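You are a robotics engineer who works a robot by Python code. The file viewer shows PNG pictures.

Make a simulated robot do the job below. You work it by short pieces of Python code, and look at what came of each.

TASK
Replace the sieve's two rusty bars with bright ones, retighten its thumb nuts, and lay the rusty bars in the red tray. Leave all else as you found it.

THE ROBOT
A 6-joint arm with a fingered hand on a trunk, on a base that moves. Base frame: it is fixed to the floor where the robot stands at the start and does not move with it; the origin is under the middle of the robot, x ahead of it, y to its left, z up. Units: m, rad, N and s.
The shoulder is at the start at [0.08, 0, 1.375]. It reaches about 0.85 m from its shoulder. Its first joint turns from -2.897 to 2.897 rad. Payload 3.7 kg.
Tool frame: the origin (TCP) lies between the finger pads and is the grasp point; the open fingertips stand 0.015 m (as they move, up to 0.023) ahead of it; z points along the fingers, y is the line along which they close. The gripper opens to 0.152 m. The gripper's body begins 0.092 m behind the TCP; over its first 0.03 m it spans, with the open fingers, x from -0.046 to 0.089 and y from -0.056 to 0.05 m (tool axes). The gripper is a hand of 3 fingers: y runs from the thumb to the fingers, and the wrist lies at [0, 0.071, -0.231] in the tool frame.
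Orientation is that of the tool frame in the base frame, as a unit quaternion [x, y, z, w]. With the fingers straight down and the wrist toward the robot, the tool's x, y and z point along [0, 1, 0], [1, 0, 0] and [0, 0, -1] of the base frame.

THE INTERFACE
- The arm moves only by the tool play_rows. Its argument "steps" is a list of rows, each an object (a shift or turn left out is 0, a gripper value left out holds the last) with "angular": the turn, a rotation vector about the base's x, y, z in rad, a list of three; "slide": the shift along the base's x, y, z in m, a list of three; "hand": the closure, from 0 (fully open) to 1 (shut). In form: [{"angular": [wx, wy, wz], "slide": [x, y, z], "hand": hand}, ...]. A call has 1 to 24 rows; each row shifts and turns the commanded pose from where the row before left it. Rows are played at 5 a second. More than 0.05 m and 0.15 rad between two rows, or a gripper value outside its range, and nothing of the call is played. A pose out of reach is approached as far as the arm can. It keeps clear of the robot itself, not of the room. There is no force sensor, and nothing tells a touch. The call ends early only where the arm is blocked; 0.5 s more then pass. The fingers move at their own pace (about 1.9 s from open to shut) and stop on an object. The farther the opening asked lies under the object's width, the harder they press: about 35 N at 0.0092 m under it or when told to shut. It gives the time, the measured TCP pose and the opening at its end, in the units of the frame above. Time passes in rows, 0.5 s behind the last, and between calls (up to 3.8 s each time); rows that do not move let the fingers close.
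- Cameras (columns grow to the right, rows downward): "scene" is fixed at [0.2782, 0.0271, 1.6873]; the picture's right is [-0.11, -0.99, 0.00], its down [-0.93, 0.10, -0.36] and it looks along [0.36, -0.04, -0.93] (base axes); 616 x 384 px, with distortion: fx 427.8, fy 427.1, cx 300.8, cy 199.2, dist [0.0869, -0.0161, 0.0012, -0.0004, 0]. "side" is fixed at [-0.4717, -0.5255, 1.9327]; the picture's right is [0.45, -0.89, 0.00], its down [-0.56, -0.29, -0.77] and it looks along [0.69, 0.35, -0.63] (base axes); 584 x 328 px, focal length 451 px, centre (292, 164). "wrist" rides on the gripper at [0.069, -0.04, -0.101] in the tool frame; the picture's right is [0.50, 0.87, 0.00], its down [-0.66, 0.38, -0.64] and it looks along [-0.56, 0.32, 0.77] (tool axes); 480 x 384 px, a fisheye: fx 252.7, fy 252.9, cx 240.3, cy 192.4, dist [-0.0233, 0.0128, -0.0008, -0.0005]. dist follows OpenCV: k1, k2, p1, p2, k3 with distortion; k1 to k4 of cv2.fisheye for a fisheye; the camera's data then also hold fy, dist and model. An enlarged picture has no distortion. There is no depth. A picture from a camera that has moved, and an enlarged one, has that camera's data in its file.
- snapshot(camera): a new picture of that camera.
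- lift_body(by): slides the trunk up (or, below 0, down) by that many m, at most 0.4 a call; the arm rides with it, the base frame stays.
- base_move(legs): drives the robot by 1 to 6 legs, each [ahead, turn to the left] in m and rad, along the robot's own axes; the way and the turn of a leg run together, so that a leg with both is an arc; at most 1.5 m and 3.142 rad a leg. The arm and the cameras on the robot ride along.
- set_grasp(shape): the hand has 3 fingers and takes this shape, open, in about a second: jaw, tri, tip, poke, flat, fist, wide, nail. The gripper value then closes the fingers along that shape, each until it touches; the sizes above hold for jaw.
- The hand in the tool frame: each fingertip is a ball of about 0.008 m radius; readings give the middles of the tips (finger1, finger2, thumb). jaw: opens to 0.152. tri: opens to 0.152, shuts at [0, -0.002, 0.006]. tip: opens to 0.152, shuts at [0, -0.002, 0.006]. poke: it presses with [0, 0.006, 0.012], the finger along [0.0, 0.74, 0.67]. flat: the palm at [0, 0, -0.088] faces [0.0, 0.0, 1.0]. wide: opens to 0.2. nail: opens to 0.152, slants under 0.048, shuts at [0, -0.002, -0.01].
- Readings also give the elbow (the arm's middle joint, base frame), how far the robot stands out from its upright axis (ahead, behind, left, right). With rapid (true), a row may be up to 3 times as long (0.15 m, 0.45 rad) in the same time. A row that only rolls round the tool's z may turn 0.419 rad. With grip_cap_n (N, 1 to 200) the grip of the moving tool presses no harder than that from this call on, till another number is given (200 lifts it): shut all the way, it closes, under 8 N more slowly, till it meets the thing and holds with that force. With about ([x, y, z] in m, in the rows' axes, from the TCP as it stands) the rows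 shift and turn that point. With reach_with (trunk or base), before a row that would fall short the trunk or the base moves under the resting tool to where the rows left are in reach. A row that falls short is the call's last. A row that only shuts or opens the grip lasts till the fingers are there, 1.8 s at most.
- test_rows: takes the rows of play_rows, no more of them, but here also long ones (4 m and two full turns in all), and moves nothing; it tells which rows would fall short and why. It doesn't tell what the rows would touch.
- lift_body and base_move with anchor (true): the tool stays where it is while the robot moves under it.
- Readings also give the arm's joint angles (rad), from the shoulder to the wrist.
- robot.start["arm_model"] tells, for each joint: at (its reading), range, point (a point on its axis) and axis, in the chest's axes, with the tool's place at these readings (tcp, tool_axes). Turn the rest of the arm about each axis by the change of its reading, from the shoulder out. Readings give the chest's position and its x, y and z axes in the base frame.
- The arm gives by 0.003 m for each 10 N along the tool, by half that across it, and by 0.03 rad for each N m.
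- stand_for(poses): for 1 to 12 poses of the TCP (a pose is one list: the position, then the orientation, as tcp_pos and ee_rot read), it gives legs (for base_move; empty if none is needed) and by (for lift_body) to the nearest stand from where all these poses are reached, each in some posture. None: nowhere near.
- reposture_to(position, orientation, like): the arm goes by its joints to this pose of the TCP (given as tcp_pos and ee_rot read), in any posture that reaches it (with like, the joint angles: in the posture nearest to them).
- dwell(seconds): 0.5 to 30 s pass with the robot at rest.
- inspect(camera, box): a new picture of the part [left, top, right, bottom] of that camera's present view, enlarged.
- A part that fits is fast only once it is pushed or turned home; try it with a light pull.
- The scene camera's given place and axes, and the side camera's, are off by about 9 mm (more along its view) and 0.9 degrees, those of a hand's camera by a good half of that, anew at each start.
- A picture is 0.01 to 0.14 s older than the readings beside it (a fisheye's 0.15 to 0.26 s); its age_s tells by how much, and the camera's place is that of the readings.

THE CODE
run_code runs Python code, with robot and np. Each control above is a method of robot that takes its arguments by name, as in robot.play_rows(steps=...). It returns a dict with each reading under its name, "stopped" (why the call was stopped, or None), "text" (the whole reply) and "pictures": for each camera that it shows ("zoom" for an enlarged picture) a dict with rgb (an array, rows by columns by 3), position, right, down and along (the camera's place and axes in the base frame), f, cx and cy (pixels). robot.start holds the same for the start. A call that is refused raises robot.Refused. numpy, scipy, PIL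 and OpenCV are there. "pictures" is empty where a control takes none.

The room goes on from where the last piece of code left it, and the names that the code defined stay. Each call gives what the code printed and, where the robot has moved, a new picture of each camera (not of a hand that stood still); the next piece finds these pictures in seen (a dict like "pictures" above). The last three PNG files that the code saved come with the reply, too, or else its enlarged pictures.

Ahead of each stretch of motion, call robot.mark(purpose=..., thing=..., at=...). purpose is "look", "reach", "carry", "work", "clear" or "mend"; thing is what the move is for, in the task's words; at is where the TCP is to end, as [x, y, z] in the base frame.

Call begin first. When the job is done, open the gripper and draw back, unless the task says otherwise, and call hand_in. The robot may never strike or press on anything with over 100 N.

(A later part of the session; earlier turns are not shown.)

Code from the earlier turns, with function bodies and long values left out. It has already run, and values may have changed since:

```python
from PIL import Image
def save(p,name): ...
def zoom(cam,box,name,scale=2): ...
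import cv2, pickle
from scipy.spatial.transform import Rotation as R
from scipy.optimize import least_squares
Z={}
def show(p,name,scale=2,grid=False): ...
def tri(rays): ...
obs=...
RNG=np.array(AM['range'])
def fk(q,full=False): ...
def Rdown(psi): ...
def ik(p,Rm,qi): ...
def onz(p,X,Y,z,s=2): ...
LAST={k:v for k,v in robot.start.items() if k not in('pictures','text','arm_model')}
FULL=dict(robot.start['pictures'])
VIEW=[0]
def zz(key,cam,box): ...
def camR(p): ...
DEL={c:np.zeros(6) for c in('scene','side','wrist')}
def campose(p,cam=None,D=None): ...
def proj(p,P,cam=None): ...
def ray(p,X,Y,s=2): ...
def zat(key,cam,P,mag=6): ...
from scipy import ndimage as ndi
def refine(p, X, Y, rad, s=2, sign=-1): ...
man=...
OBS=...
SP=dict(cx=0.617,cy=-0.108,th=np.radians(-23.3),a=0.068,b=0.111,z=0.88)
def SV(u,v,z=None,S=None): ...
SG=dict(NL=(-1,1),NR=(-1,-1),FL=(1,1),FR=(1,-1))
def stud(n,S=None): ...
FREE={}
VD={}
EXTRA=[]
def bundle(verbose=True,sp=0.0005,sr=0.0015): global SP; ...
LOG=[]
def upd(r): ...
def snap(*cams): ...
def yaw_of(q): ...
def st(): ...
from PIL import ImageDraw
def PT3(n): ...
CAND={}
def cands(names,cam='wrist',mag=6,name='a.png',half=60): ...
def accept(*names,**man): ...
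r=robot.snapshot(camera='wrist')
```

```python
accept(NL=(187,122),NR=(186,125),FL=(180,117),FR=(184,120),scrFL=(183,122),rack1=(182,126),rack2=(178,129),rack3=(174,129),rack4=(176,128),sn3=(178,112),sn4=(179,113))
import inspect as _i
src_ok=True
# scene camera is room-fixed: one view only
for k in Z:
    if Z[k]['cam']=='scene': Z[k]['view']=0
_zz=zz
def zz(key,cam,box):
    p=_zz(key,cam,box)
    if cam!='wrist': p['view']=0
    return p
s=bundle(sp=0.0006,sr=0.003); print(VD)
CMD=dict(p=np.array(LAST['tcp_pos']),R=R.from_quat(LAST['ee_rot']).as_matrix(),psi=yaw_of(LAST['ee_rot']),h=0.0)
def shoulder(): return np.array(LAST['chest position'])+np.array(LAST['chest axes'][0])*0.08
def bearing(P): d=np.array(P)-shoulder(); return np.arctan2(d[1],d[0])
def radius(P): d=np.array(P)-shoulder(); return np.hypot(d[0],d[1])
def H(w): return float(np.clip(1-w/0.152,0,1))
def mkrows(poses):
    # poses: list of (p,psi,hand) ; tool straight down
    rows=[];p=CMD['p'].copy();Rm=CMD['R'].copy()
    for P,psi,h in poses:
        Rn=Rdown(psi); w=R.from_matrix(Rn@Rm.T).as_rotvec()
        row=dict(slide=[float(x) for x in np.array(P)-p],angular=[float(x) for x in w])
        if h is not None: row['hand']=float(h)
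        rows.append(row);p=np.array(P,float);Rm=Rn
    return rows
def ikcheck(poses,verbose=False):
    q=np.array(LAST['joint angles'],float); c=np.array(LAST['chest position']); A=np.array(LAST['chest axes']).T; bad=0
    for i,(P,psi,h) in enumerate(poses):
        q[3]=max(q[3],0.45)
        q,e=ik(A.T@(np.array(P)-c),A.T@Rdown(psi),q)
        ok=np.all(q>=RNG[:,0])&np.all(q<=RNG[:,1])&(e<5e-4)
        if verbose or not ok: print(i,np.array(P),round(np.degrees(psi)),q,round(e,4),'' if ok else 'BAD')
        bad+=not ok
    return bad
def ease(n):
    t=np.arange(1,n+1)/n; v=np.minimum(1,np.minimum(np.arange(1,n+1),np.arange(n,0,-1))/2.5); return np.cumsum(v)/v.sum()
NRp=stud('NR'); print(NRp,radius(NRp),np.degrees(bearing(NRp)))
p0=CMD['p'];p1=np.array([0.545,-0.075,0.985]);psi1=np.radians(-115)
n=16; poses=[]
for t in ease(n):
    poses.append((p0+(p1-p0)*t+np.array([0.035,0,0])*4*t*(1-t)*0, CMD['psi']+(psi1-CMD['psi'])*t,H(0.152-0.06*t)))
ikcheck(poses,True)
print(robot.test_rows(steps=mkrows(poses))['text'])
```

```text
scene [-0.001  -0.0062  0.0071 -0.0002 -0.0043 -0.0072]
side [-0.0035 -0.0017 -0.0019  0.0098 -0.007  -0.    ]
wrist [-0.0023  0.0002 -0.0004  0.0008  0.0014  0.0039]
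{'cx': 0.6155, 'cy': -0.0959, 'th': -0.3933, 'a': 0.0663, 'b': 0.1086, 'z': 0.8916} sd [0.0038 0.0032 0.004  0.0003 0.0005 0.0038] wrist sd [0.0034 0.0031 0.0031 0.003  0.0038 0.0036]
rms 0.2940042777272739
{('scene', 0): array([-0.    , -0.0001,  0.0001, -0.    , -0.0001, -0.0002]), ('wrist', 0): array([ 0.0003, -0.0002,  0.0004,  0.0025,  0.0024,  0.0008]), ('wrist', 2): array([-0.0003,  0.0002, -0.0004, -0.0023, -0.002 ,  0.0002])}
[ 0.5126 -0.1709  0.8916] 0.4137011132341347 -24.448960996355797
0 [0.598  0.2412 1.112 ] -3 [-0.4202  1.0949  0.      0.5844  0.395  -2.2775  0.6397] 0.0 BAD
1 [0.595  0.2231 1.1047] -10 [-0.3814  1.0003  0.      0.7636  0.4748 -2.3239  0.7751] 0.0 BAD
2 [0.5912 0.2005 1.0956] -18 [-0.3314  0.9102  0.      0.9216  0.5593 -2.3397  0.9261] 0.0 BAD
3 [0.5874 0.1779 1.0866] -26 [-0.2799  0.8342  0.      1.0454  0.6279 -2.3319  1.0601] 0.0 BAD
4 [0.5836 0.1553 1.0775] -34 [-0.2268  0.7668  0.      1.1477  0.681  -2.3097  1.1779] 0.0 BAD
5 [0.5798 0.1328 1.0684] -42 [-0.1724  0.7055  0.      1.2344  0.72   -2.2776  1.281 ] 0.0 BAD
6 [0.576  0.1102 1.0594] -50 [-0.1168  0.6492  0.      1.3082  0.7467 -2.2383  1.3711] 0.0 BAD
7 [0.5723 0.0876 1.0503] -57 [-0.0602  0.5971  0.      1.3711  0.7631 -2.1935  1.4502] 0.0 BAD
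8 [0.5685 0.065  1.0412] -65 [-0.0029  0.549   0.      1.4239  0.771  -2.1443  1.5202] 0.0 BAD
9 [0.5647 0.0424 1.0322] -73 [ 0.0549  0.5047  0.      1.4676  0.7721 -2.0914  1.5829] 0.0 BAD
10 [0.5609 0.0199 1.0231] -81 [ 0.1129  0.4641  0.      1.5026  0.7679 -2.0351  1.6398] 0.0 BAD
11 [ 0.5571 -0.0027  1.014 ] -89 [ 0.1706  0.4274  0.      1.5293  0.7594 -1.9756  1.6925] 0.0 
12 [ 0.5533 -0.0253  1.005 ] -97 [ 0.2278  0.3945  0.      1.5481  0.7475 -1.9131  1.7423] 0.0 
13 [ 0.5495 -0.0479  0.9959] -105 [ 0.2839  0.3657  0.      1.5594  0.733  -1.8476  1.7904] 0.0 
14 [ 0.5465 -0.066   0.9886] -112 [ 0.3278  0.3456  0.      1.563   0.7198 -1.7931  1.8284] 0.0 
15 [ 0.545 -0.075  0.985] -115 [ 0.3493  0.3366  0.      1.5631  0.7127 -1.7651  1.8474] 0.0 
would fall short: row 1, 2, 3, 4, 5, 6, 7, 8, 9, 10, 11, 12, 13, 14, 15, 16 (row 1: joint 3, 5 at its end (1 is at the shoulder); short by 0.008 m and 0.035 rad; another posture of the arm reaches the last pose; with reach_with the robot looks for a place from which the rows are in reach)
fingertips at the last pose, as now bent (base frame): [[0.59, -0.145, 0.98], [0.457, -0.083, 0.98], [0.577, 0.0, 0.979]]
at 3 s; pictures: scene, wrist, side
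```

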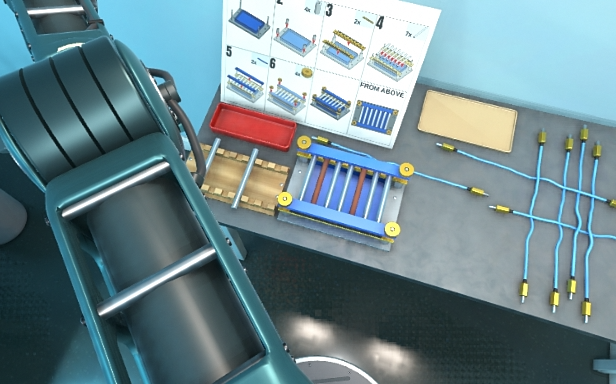

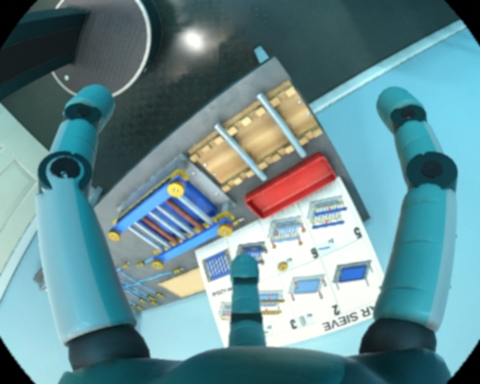

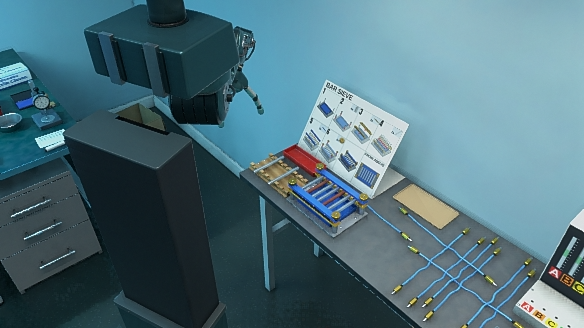

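```python
def quat(psi): return [float(x) for x in R.from_matrix(Rdown(psi)).as_quat()]
c=np.array(LAST['chest position']); p1=np.array([0.535,-0.10,0.985]);psi1=np.radians(-118)
qg,e=ik(p1-c,Rdown(psi1),np.array([0.35,0.33,0,1.56,0.71,-1.76,1.85])); qa=np.array(LAST['joint angles'])
tips=np.array(LAST['fingertips'])
mn=9
for t in np.linspace(0,1,11):
    P,Rm=fk(qa+(qg-qa)*t); T=c+P+tips@Rm.T; mn=min(mn,T[:,2].min())
print(qg,mn)
assert mn>0.95
r=upd(robot.reposture_to(position=[float(x) for x in p1],orientation=quat(psi1),like=[float(x) for x in qg])); st()
CMD.update(p=p1.copy(),R=Rdown(psi1),psi=psi1)
snap('wrist')
cands(['NL','NR','FL','FR','scrFL','scrFR','rack1','rack2','rack3','rack4','sn1','sn3','sn4'])
```

```text
[ 0.4185  0.323   0.      1.5783  0.7146 -1.7784  1.8391] 0.974820023598609
t 6.4 tcp [0.5351, -0.1001, 0.985] yaw -118.0 z [ 0.0019 -0.0005 -1.    ] w 0.1518 
  tips [[0.0722, 0.0419, 0.0068], [-0.0729, 0.0428, 0.0066], [-0.0005, -0.0845, 0.0057]] q [0.412, 0.333, 0.0, 1.56, 0.712, -1.768, 1.838] chest [0.0507, -0.0005, 1.478]
NL off mm [ 1.6688 -2.7881] ax mm [5.4583 8.7519] green at [168.213  123.1787]
NR off mm [ 2.6002 -1.0778] ax mm [5.1542 6.5804] green at [177.7224 140.5249]
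FR off mm [ 3.5868 -1.3151] ax mm [5.599  8.8956] green at [188.3522 138.6037]
scrFR off mm [-0.2353 -0.716 ] ax mm [7.8315 9.8672] green at [150.0222 145.3502]
at 6 s; pictures: scene, wrist, side, a.png
```

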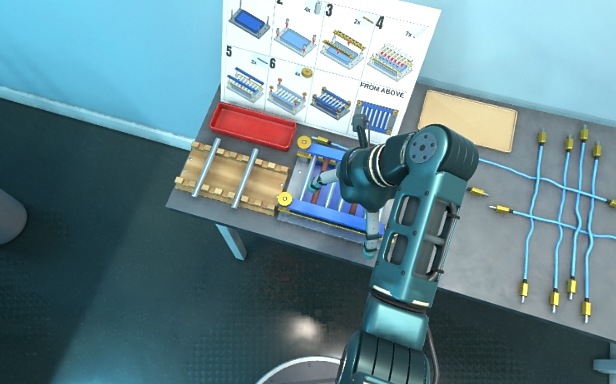

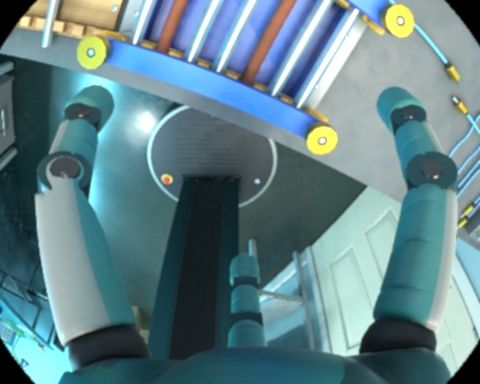

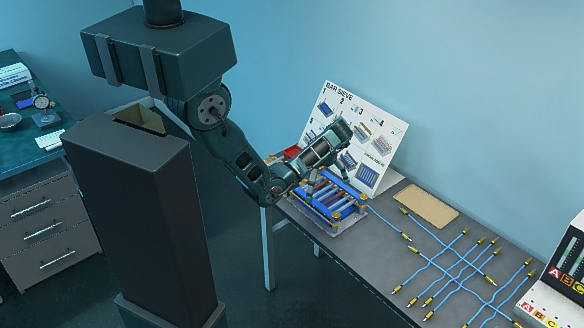

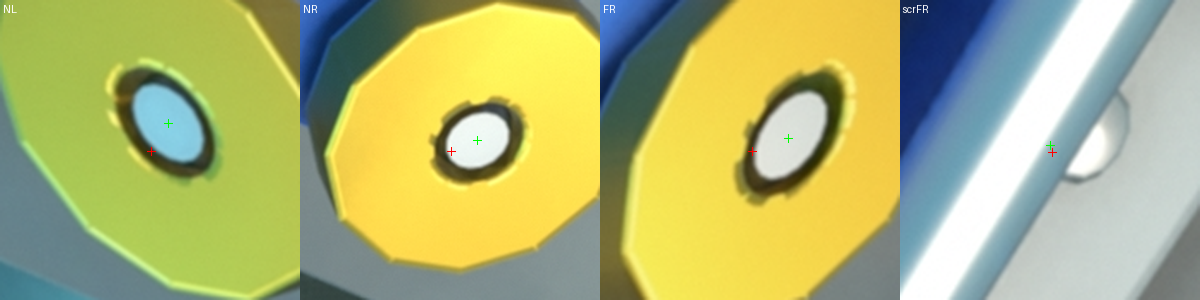

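```python
accept('NL','NR',FR=(190,135))
s=bundle(sp=0.0006,sr=0.003)
def play(poses,**kw):
    r=None
    for i in range(0,len(poses),24):
        ch=poses[i:i+24]
        r=upd(robot.play_rows(steps=mkrows(ch),**kw))
        P,psi,h=ch[-1]; CMD.update(p=np.array(P,float),R=Rdown(psi),psi=psi)
        if h is not None: CMD['h']=h
        if r.get('stopped'): print(r['text']); raise RuntimeError('stopped')
    return r
def line(p1,psi1,h1,n,start=None):
    p0,psi0,h0=start or (CMD['p'],CMD['psi'],CMD['h'])
    p0=np.array(p0,float)
    return [(p0+(np.array(p1)-p0)*t,psi0+(psi1-psi0)*t,h0+(h1-h0)*t) for t in ease(n)]
NRp=stud('NR'); b=bearing(NRp); print(NRp,radius(NRp),np.degrees(b))
poses=line(NRp+[0,0,0.035],b-np.radians(165),H(0.055),12)
assert ikcheck(poses)==0
print(robot.test_rows(steps=mkrows(poses))['text'])
r=play(poses); st()
snap('wrist'); cands(['NL','NR','FL','FR','scrFL','scrFR','scrNR'])
```

```text
scene [ 0.0001 -0.0065  0.0073 -0.0001 -0.0037 -0.0066]
side [-0.0032 -0.0017 -0.0024  0.0096 -0.0062  0.0003]
wrist [-0.0029  0.0014  0.0007  0.0008  0.0015  0.0029]
{'cx': 0.6156, 'cy': -0.0977, 'th': -0.3941, 'a': 0.0663, 'b': 0.1086, 'z': 0.8916} sd [0.0012 0.0012 0.0038 0.0003 0.0005 0.0035] wrist sd [0.0014 0.0024 0.0024 0.0024 0.0036 0.0034]
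rms 0.28978341507994604
[ 0.5127 -0.1725  0.8916] 0.41885752692329425 -24.225268798218114
every row is in reach
fingertips at the last pose, as now bent (base frame): [[0.46, -0.238, 0.921], [0.483, -0.094, 0.921], [0.596, -0.186, 0.921]]
t 9.3 tcp [0.5142, -0.1726, 0.928] yaw 170.5 z [-0.0013  0.0015 -1.    ] w 0.0535 
  tips [[0.0262, 0.0162, 0.0055], [-0.0281, 0.0158, 0.0054], [-0.0004, -0.032, 0.0052]] q [0.475, 0.161, 0.0, 1.59, 0.225, -1.087, 2.794] chest [0.0503, -0.0004, 1.478]
NL off mm [0.2618 0.6456] ax mm [6.8678 7.9807] green at [152.9266 158.4029]
NR off mm [0.6162 1.1953] ax mm [5.2289 5.9821] green at [157.1453 162.354 ]
FL off mm [-0.0975  0.4496] ax mm [4.2984 7.9069] green at [149.0242 157.0498]
FR off mm [1.7065 1.2544] ax mm [5.3806 9.6202] green at [167.9858 164.345 ]
scrFL off mm [ 1.4701 -1.5202] ax mm [8.3755 8.8043] green at [165.4864 134.8282]
scrFR off mm [1.2034 1.2289] ax mm [6.1772 8.6597] green at [162.347  163.7098]
Traceback (most recent call last):
  File "code16", line 22, in <module>
    snap('wrist'); cands(['NL','NR','FL','FR','scrFL','scrFR','scrNR'])
                   ~~~~~^^^^^^^^^^^^^^^^^^^^^^^^^^^^^^^^^^^^^^^^^^^^^^^
  File "code13", line 8, in cands
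    P=PT3(n); F=FULL[cam]; u,v=proj(F,P,cam)[0]; H,W=F['rgb'].shape[:2]
  File "code13", line 3, in PT3
    def PT3(n): return stud(n) if n in SG else FREE[n]
                                               ~~~~^^^
KeyError: 'scrNR'
at 9 s; pictures: scene, wrist, side, 063_zoom.png, 064_zoom.png, 065_zoom.png
```

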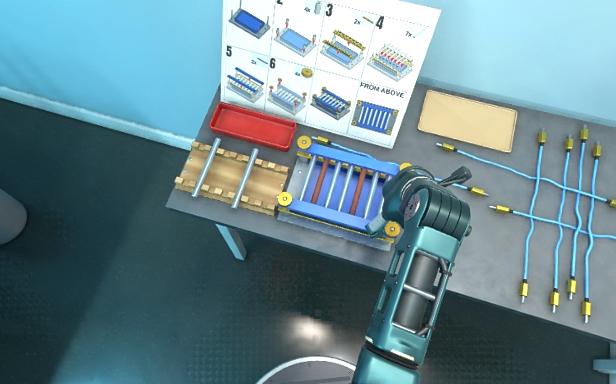

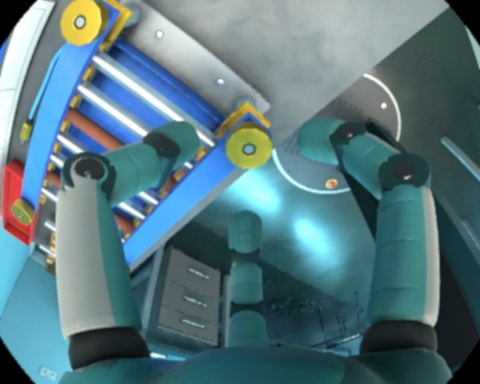

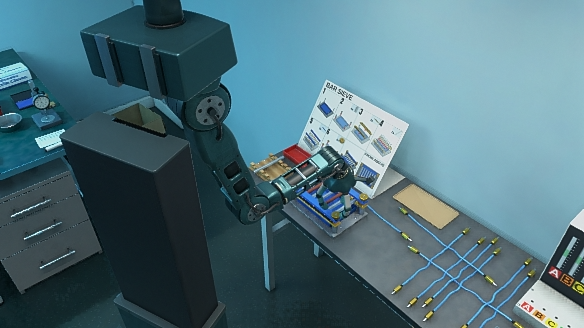

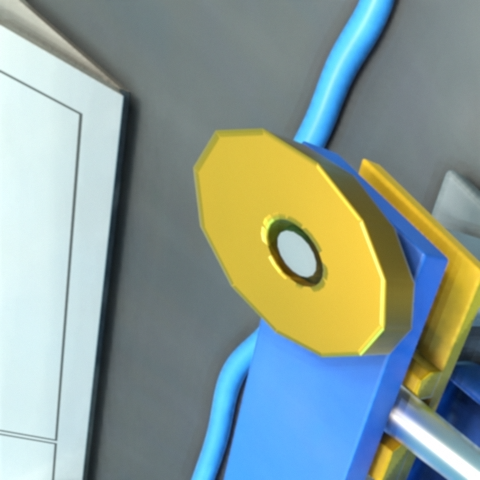

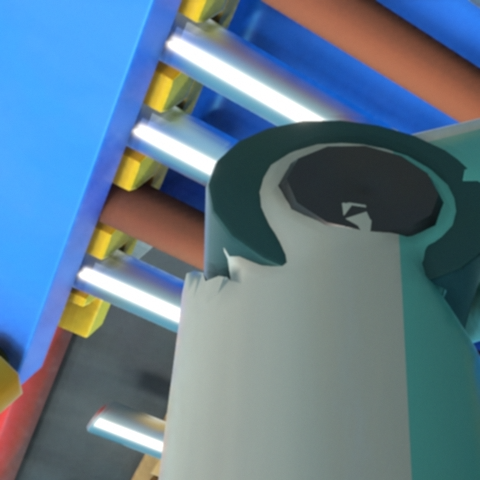

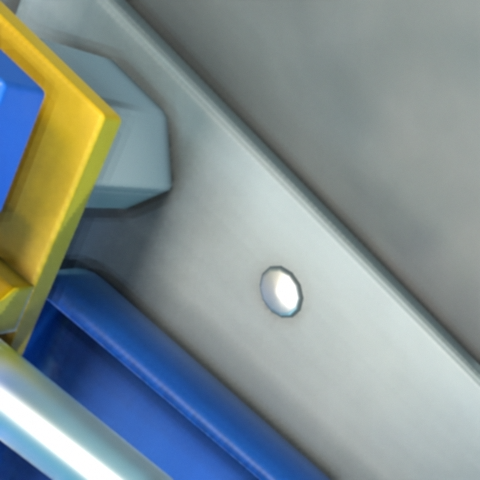

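```python
FREE['scrNR']=onz(Z['d1'],694,535,FREE['scrFR'][2]); FREE['scrNL']=onz(Z['w1'],649,278,FREE['scrFR'][2])
cands(['NR','FL','FR','scrFR','scrNR'])
p=zz('wA','wrist',[135,90,355,266]); show(p,'b.png',2.5)
p=zz('dA','side',[315,175,375,240]); show(p,'c.png',2)
```

```text
NR off mm [0.6161 1.1967] ax mm [5.2292 5.9837] green at [157.1442 162.3684]
FL off mm [-0.097   0.4434] ax mm [4.2947 7.9063] green at [149.0291 156.9873]
FR off mm [1.7062 1.2577] ax mm [5.3782 9.619 ] green at [167.9829 164.3779]
scrFR off mm [1.1986 1.2257] ax mm [6.1812 8.6788] green at [162.2984 163.6776]
scrNR off mm [-0.1714  1.0781] ax mm [6.6441 7.2815] green at [149.7578 161.3889]
at 9 s; pictures: a.png, b.png, c.png
```

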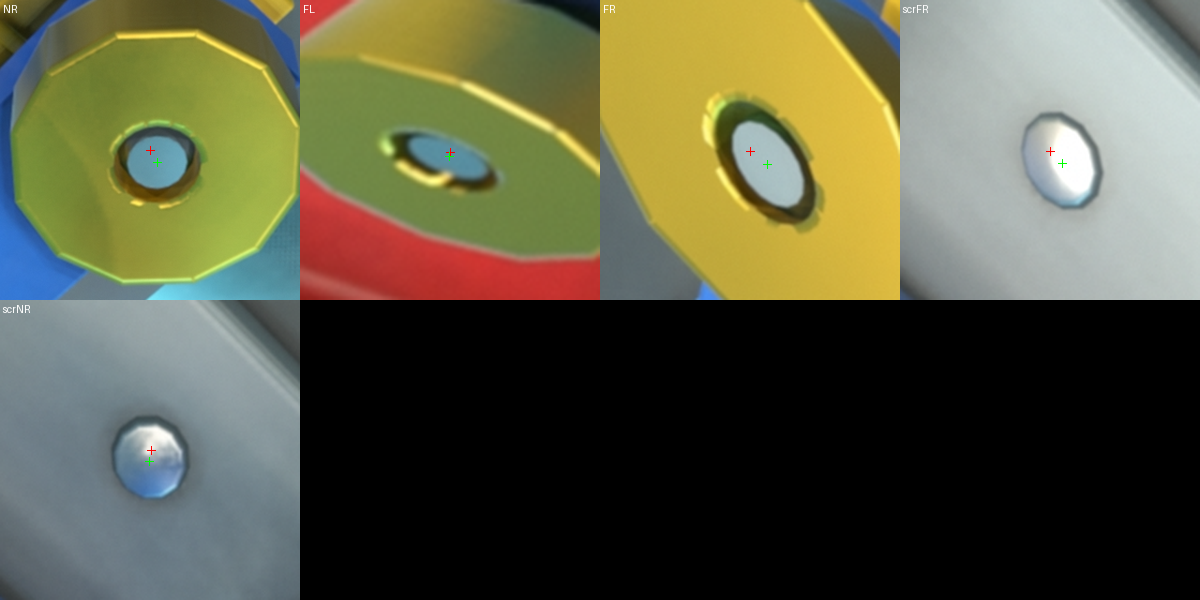

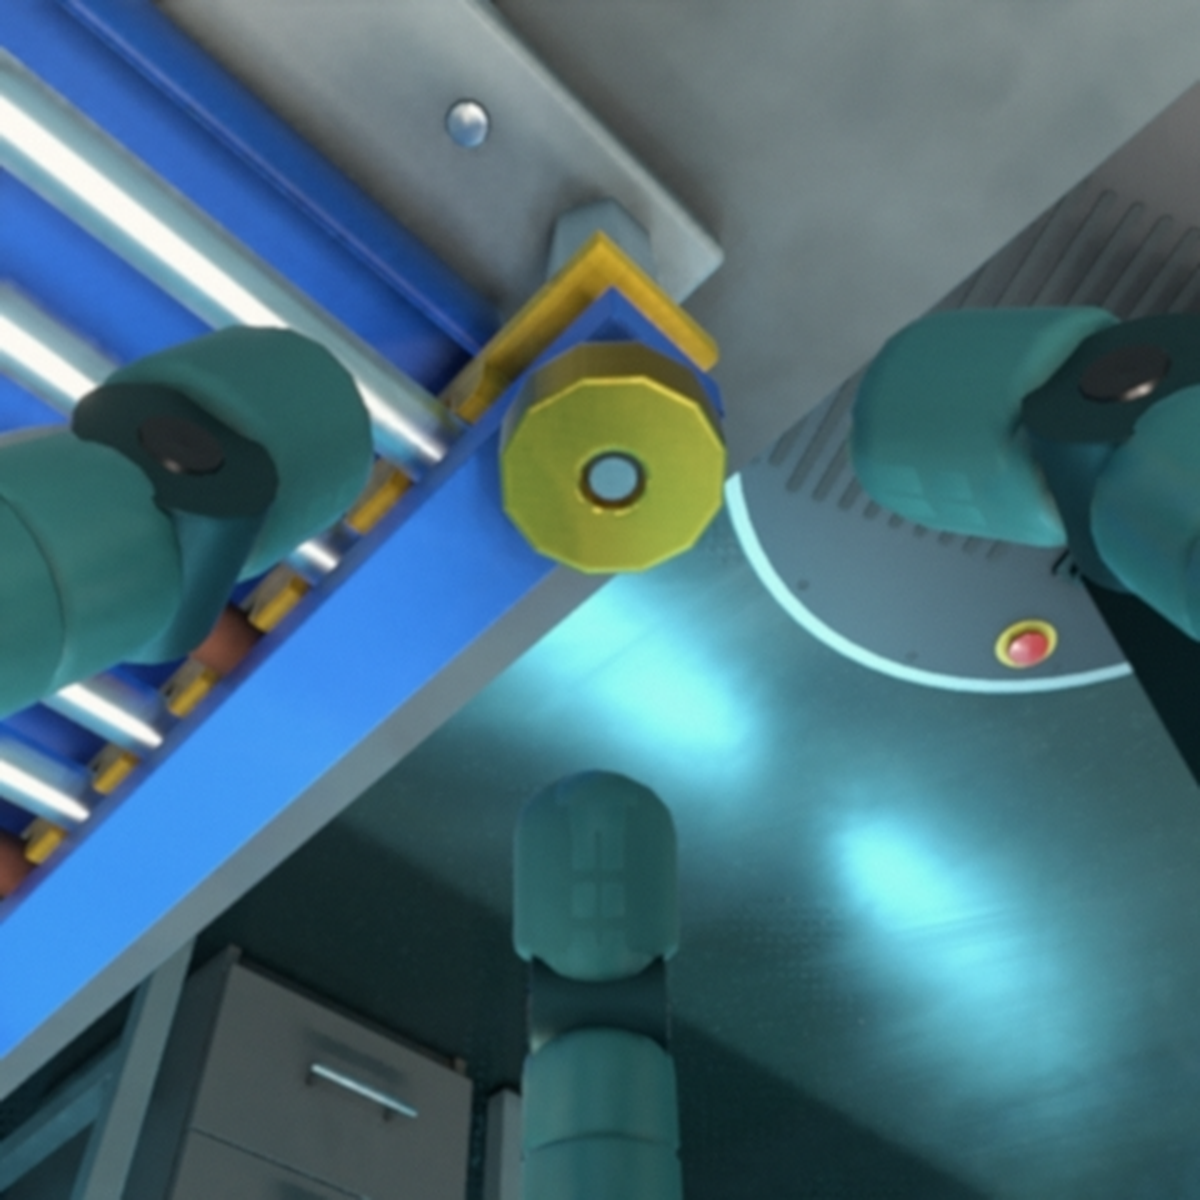

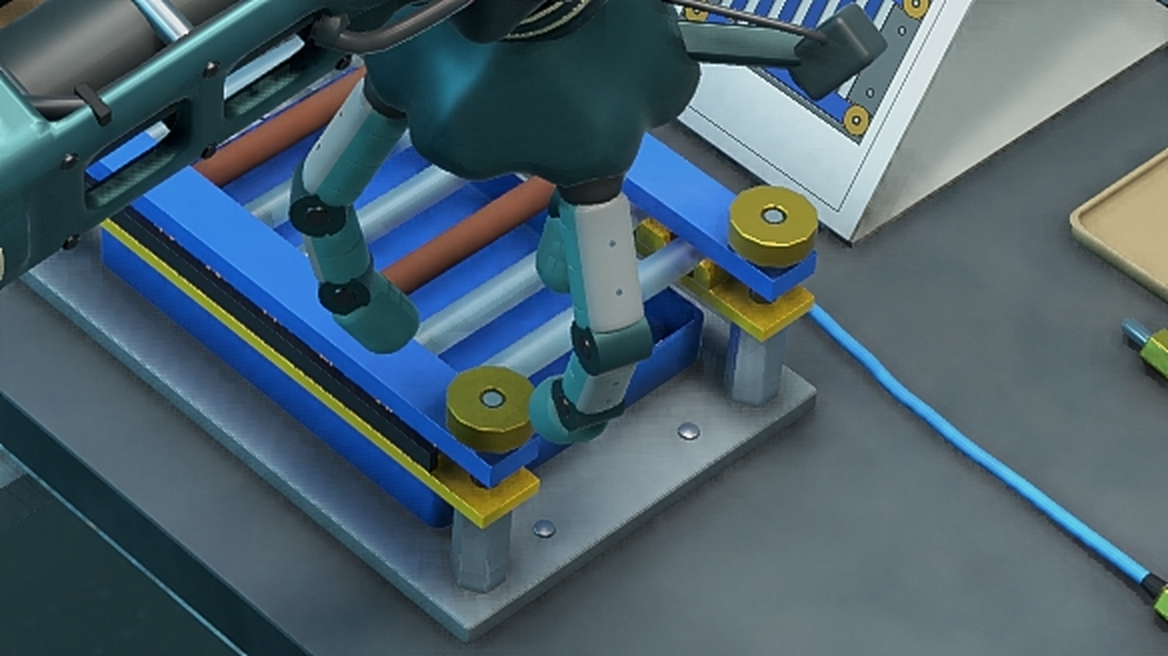

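```python
accept('NR','FR','scrFR','scrNR',FL=(148,156))
def tipcon(key,X,Y,s,i,rad=0.008,sig=0.0007):
    p=Z[key];rd=p['read'];Rt=R.from_quat(rd['ee_rot']).as_matrix()
    T=np.array(rd['tcp_pos'])+Rt@np.array(rd['fingertips'][i]); Rc=camR(p); Tc=(T-p['position'])@Rc
    dn=np.array([(X/s-p['cx'])/p['f'],(Y/s-p['cy'])/p['f'],1]);dn/=np.linalg.norm(dn)
    def e(D,S,P):
        d=D['wrist'];dd=cv2.Rodrigues(np.array(d[3:]))[0]@dn
        return (np.linalg.norm(np.cross(Tc-d[:3],dd))-rad)/sig
    return e
TC=[tipcon('wA',600,770,2.5,1),tipcon('wA',373,430,2.5,2,0.0085),tipcon('wA',853,420,2.5,0,0.0085),tipcon('w1',790,433,2,1),tipcon('w2',778,120,2,0,0.009)]
s=bundle(sp=0.0007,sr=0.003)
print([round(float(e(DEL,0,0))*0.7,2) for e in TC])
def overlay(p,polys,name,s=2,view=True):
    im=Image.fromarray(np.asarray(p['rgb']).astype(np.uint8));im=im.resize((int(im.width*s),int(im.height*s)),Image.LANCZOS);d=ImageDraw.Draw(im)
    vk=(p['cam'],p['view']);old=DEL[p['cam']]
    if view and vk in VD: DEL[p['cam']]=old+VD[vk]
    for P,col in polys:
        uv=proj(p,np.array(P))*s; d.line([tuple(x) for x in uv],fill=col,width=1)
    DEL[p['cam']]=old
    im.save(name)
def circ(C,r,n=40): t=np.linspace(0,2*np.pi,n+1);return np.array(C)+np.column_stack([r*np.cos(t),r*np.sin(t),0*t])
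NRp=stud('NR')
tp=np.array(LAST['tcp_pos'])+np.array(LAST['fingertips'])@R.from_quat(LAST['ee_rot']).as_matrix().T
def ball(p,C,r):
    o,Rc=campose(p);d=C-o;d/=np.linalg.norm(d);a=np.cross(d,Rc[:,1]);a/=np.linalg.norm(a);b=np.cross(d,a);t=np.linspace(0,2*np.pi,41)
    return C+r*(np.outer(np.cos(t),a)+np.outer(np.sin(t),b))
for k,nm,sc in(('wA','a.png',2.5),('dA','b.png',2.4)):
    p=Z[k]
    overlay(p,[(circ(NRp,0.015),'red'),(circ(NRp-[0,0,0.012],0.015),'red')]+[(ball(p,T,0.008),'yellow') for T in tp],nm,sc)
```

```text
scene [-0.0005 -0.0059  0.0082  0.0003 -0.0033 -0.0062]
side [-0.0048 -0.0023 -0.0004  0.0093 -0.0055  0.0004]
wrist [-0.0039  0.0018  0.0004  0.0013  0.0033  0.0026]
{'cx': 0.615, 'cy': -0.0971, 'th': -0.3945, 'a': 0.0662, 'b': 0.1084, 'z': 0.8923} sd [0.0008 0.0007 0.0033 0.0002 0.0004 0.0033] wrist sd [0.001  0.0022 0.0023 0.0021 0.003  0.0029]
rms 0.27398835511163483
[-2.85, -2.19, -1.05, -1.58, -2.87]
at 9 s; pictures: a.png, b.png
```

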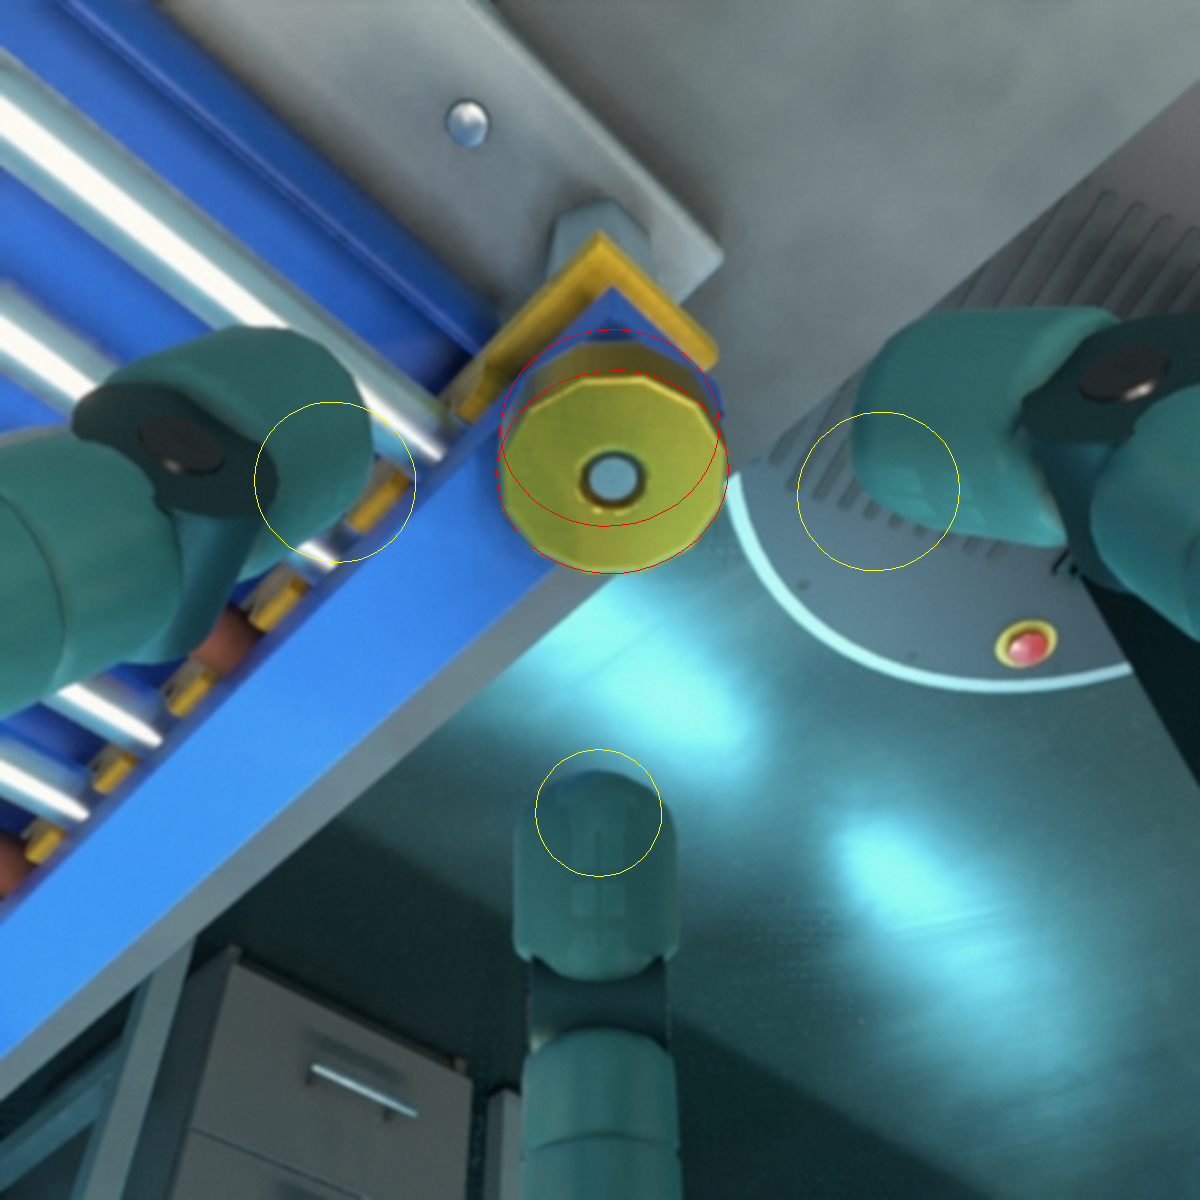

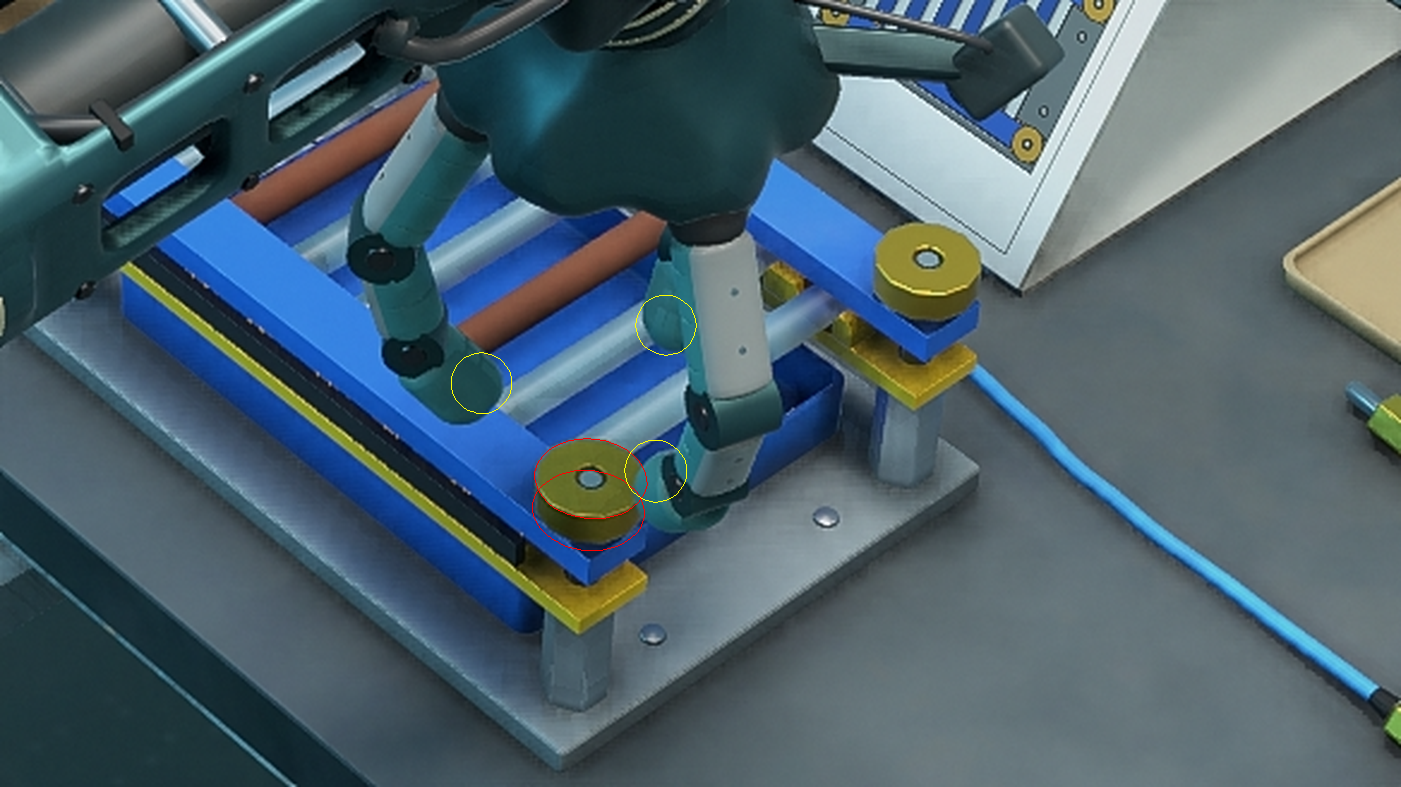

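```python
def rayv(p,X,Y,s=2):
    vk=(p['cam'],p['view']);old=DEL[p['cam']]
    if vk in VD: DEL[p['cam']]=old+VD[vk]
    out=ray(p,X,Y,s);DEL[p['cam']]=old;return out
Rt=R.from_quat(LAST['ee_rot']).as_matrix();t0=np.array(LAST['tcp_pos'])
for nm,a,b in(('f2',(597,848),(465,385)),('f1',(955,418),(677,490)),('f1 cap',(1125,372),(674,487)),):
    X,e=tri([rayv(Z['wA'],*a,2.5),rayv(Z['dA'],*b,2.4)]);x=(X-t0)@Rt;print(nm,x,np.hypot(*x[:2]),np.round(e,4))
for nm,a in(('th',(280,425)),('f1',(955,418)),('f2',(597,848))):
    o,d=ray(Z['wA'],*a,2.5);o=(o-t0)@Rt;d=d@Rt
    for z in(0.0,0.003,0.006,0.009):
        x=o+d*(z-o[2])/d[2];print(nm,z,x,round(np.hypot(*x[:2]),4),round(np.degrees(np.arctan2(x[1],x[0])),1))
p=zat('dB','side',NRp+[0,0,0.015]);show(p,'a.png',2.4)
```

```text
f2 [-0.0321  0.0186  0.0049] 0.03710739321923636 [0.001 0.001]
f1 [0.0351 0.0182 0.0064] 0.039564275184726445 [0.0012 0.0012]
f1 cap [ 0.0433  0.0254 -0.002 ] 0.05020030420655959 [0.0063 0.0063]
th 0.0 [ 0.0057 -0.0394  0.    ] 0.0399 -81.8
th 0.003 [ 0.0039 -0.0393  0.003 ] 0.0395 -84.3
th 0.006 [ 0.0022 -0.0392  0.006 ] 0.0393 -86.8
th 0.009 [ 0.0004 -0.0391  0.009 ] 0.0391 -89.4
f1 0.0 [ 0.0376  0.0143 -0.    ] 0.0403 20.9
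f1 0.003 [0.0368 0.0161 0.003 ] 0.0402 23.6
f1 0.006 [0.036  0.0178 0.006 ] 0.0401 26.3
f1 0.009 [0.0352 0.0195 0.009 ] 0.0402 29.0
f2 0.0 [-0.0293  0.0158  0.    ] 0.0333 151.6
f2 0.003 [-0.0321  0.0176  0.003 ] 0.0366 151.3
f2 0.006 [-0.0349  0.0193  0.006 ] 0.0399 151.0
f2 0.009 [-0.0377  0.0211  0.009 ] 0.0432 150.8
at 9 s; pictures: a.png
```

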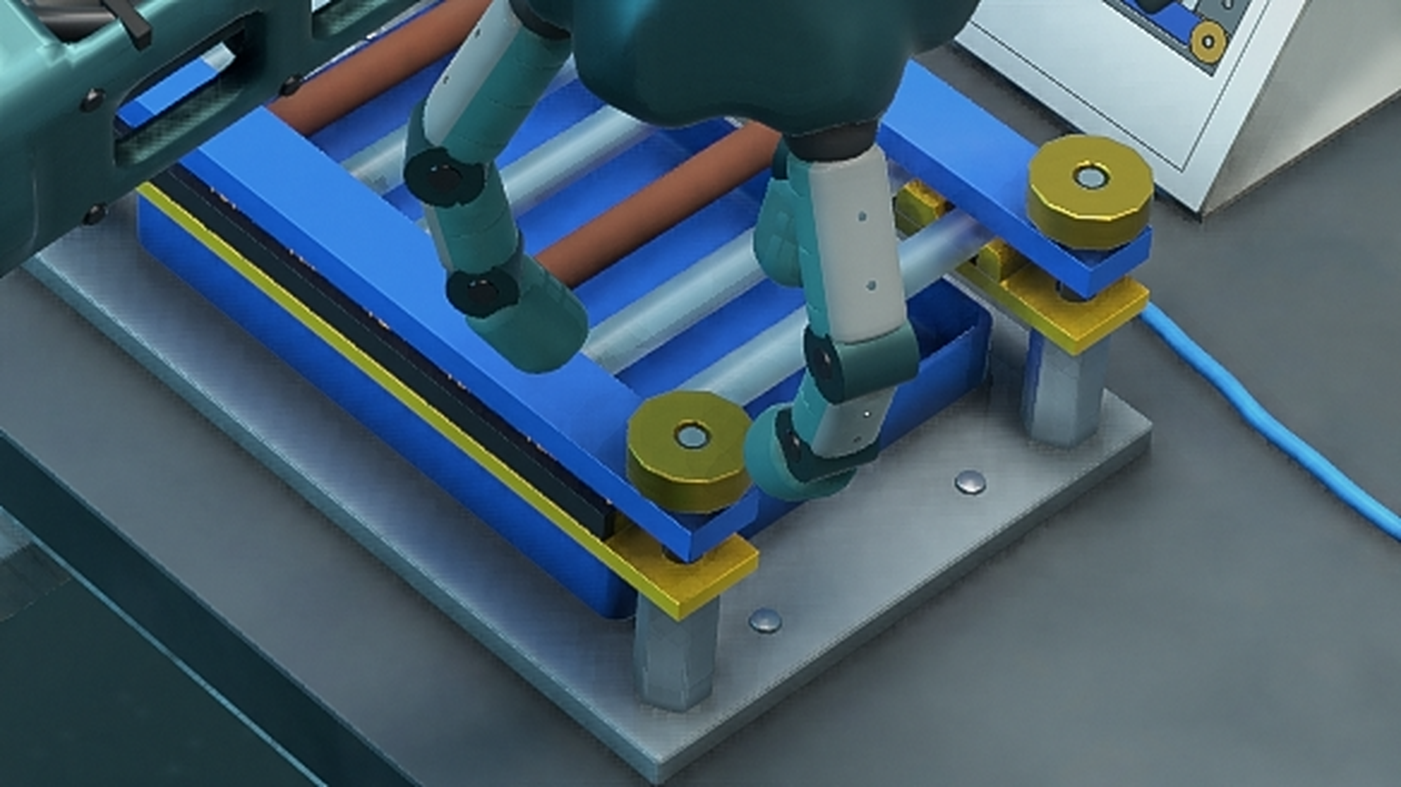

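```python
NRp=stud('NR'); b=bearing(NRp)
robot.mark(purpose='reach',thing='near right thumb nut',at=[float(NRp[0]),float(NRp[1]),0.8975])
G=np.array([NRp[0],NRp[1],0.8972])
poses=line(G,b-np.radians(168),H(0.045),5)+[(G,b-np.radians(168),1.0)]
assert ikcheck(poses)==0
r=play(poses,grip_cap_n=10); st(); print(r['text']); print(CMD['p'])
snap('wrist')
p=zz('wB','wrist',[165,130,325,258]); show(p,'a.png',2.5)
p=zat('dB','side',NRp+[0,0,0.015]);show(p,'b.png',2.4)
```

```text
t 12.3 tcp [0.5129, -0.172, 0.8959] yaw 167.8 z [-0.0053  0.0034 -1.    ] w 0.0232 
  tips [[0.0182, 0.0104, 0.0068], [-0.0195, 0.0113, 0.006], [0.0006, -0.018, 0.0063]] q [0.464, 0.159, 0.0, 1.477, 0.199, -0.967, 2.833] chest [0.0507, -0.0003, 1.478]
time: 12.3
tcp_pos: [0.5129, -0.172, 0.8959]
ee_rot: [-0.628, 0.778, 0.003, -0.001]
gripper_width: 0.0232
shape: jaw
fingertips: [[0.0182, 0.0104, 0.0068], [-0.0195, 0.0113, 0.006], [0.0006, -0.018, 0.0063]]
joint angles: [0.464, 0.159, 0.0, 1.477, 0.199, -0.967, 2.833]
elbow: [0.2093, -0.0404, 1.1475]
joints allow a turn about the tool's z of: [0.0, -5.934]
trunk travel left (down, up): [-0.837, 0.003]
robot x, y, heading: [0.0494, 0.001, 0.001]
stands out: [0.528, 0.268, 0.304, 0.304]
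chest position: [0.0507, -0.0003, 1.478]
chest axes: [[1.0, -0.0016, -0.0002], [0.0016, 1.0, 0.0], [0.0002, 0.0, 1.0]]
[ 0.5123 -0.1717  0.8972]
at 12 s; pictures: scene, wrist, side, a.png, b.png
```

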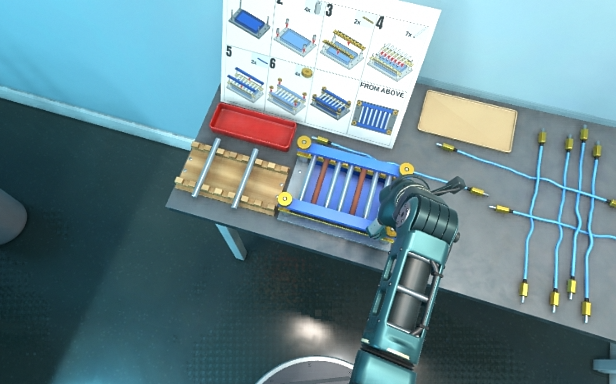

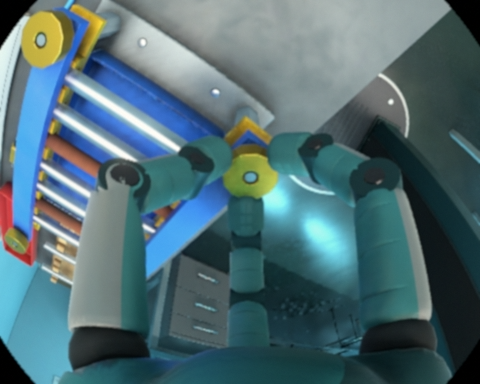

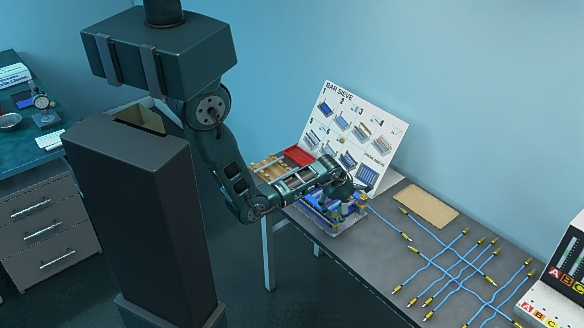

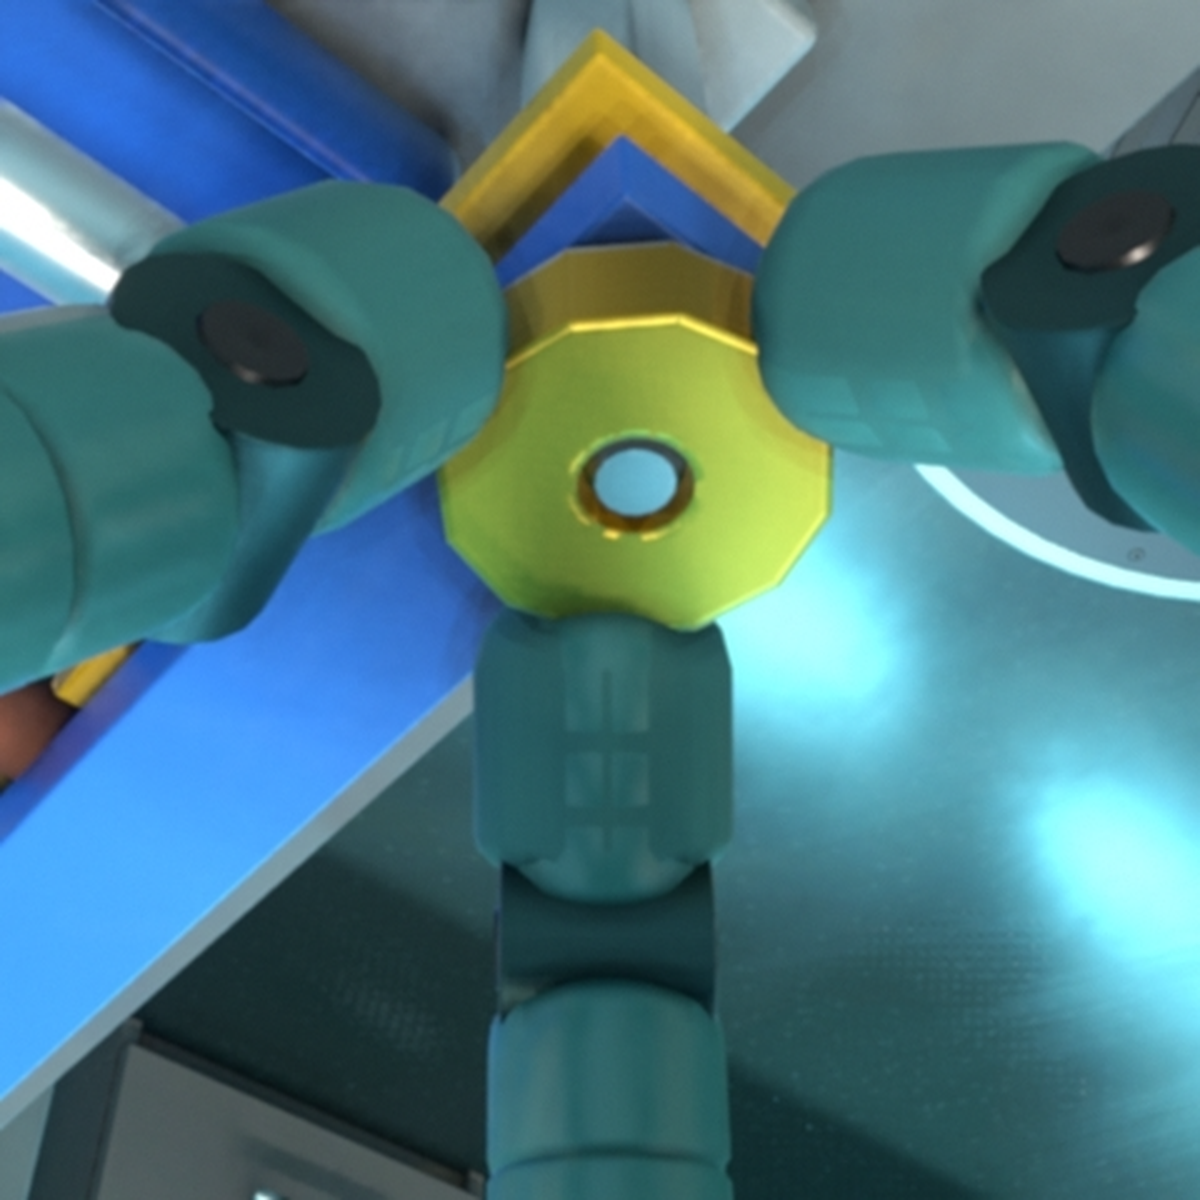

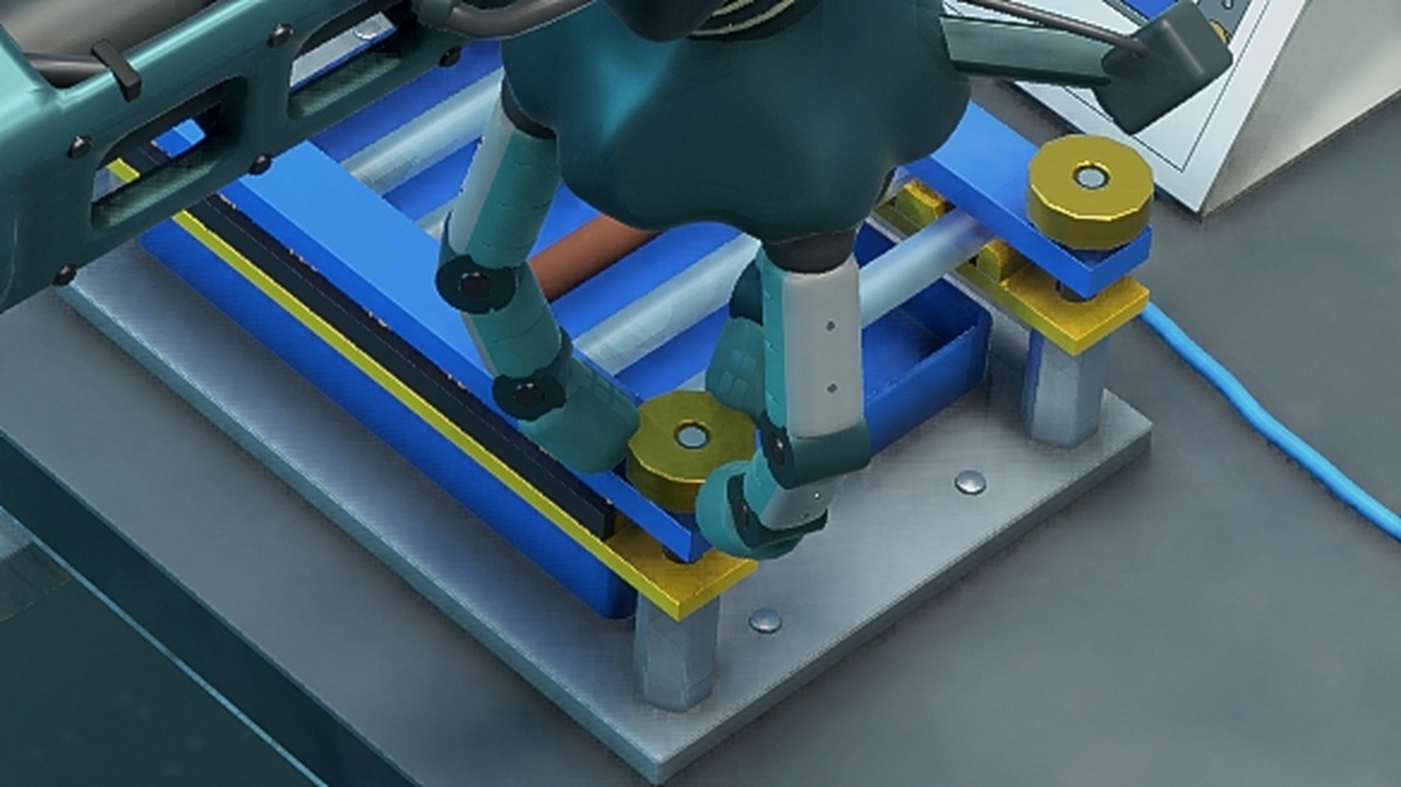

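```python
cands(['NR','FL','FR','scrFR','scrNR'])
def toolpose(rd=None):
    rd=rd or LAST; return np.array(rd['tcp_pos']),R.from_quat(rd['ee_rot']).as_matrix()
t0,Rt=toolpose()
o,d=ray(Z['wB'],636,482,2.5);o=(o-t0)@Rt;d=d@Rt
for z in(0.002,0.004,0.006): print(z,o+d*(z-o[2])/d[2])
print((stud('NR')-t0)@Rt)
```

```text
NR off mm [-0.0676 -0.2204] ax mm [4.798  6.0033] green at [149.6731 148.0548]
FR off mm [0.784  0.3382] ax mm [ 5.0412 10.1271] green at [159.2733 155.4571]
scrFR off mm [1.2702 0.5719] ax mm [3.9263 9.4594] green at [164.163  157.4162]
scrNR off mm [0.0026 0.3529] ax mm [6.6177 7.1946] green at [151.0948 153.9445]
0.002 [ 0.001  -0.0001  0.002 ]
0.004 [-0.0002  0.0007  0.004 ]
0.006 [-0.0014  0.0015  0.006 ]
[-0.0002  0.0006  0.0036]
at 12 s; pictures: a.png
```

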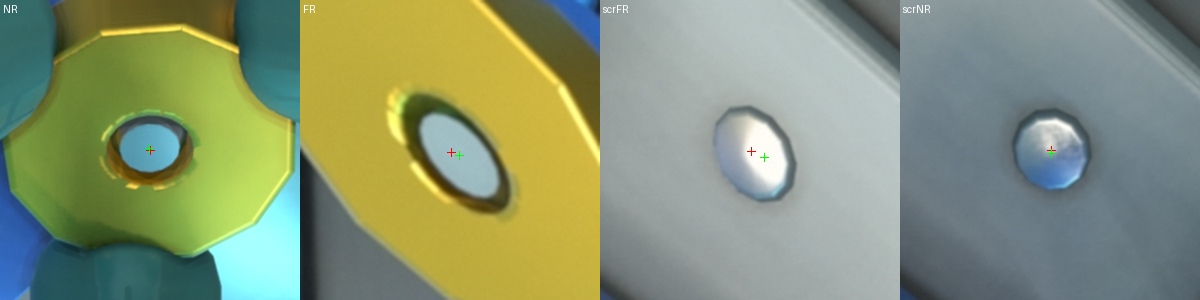

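```python
accept('NR','scrNR',FR=(158,155),scrFR=(154,154))
def turn(dpsi,dz,step=0.35,h=1.0,xy=None,start=None):
    p0,psi0=start or (CMD['p'].copy(),CMD['psi'])
    n=max(2,int(np.ceil(abs(dpsi)/step+1.2)))
    p1=np.array(p0)+[0,0,dz]
    if xy is not None: p1[:2]=xy[:2]
    return [(p0+(p1-p0)*t,psi0+dpsi*t,h) for t in ease(n)]
robot.mark(purpose='work',thing='near right thumb nut (unscrew)',at=[float(x) for x in CMD['p']])
poses=[(CMD['p'].copy(),CMD['psi'],1.0)]+turn(np.radians(105),0.001,step=0.2)
assert ikcheck(poses)==0
r=play(poses,grip_cap_n=25); st(); print(CMD['p'],np.degrees(CMD['psi']))
def lookgrip(P,key=None):
    snap('wrist')
    p=zz(f'wg{VIEW[0]}','wrist',[195,135,305,223]); show(p,'a.png',2)
    p=zat(f'dg{VIEW[0]}','side',np.array(P)+[0,0,0.005]);show(p,'b.png',2)
lookgrip(NRp)
```

```text
t 15.2 tcp [0.5102, -0.1695, 0.8966] yaw -87.2 z [ 0.0059  0.0061 -1.    ] w 0.0227 
  tips [[0.0182, 0.0104, 0.0068], [-0.0172, 0.0097, 0.006], [0.0003, -0.0167, 0.0047]] q [0.562, 0.513, 0.0, 0.923, 0.585, -1.84, 0.995] chest [0.0516, 0.0011, 1.4776]
[ 0.5123 -0.1717  0.8982] -87.13516383141749
at 15 s; pictures: scene, wrist, side, a.png, b.png
```

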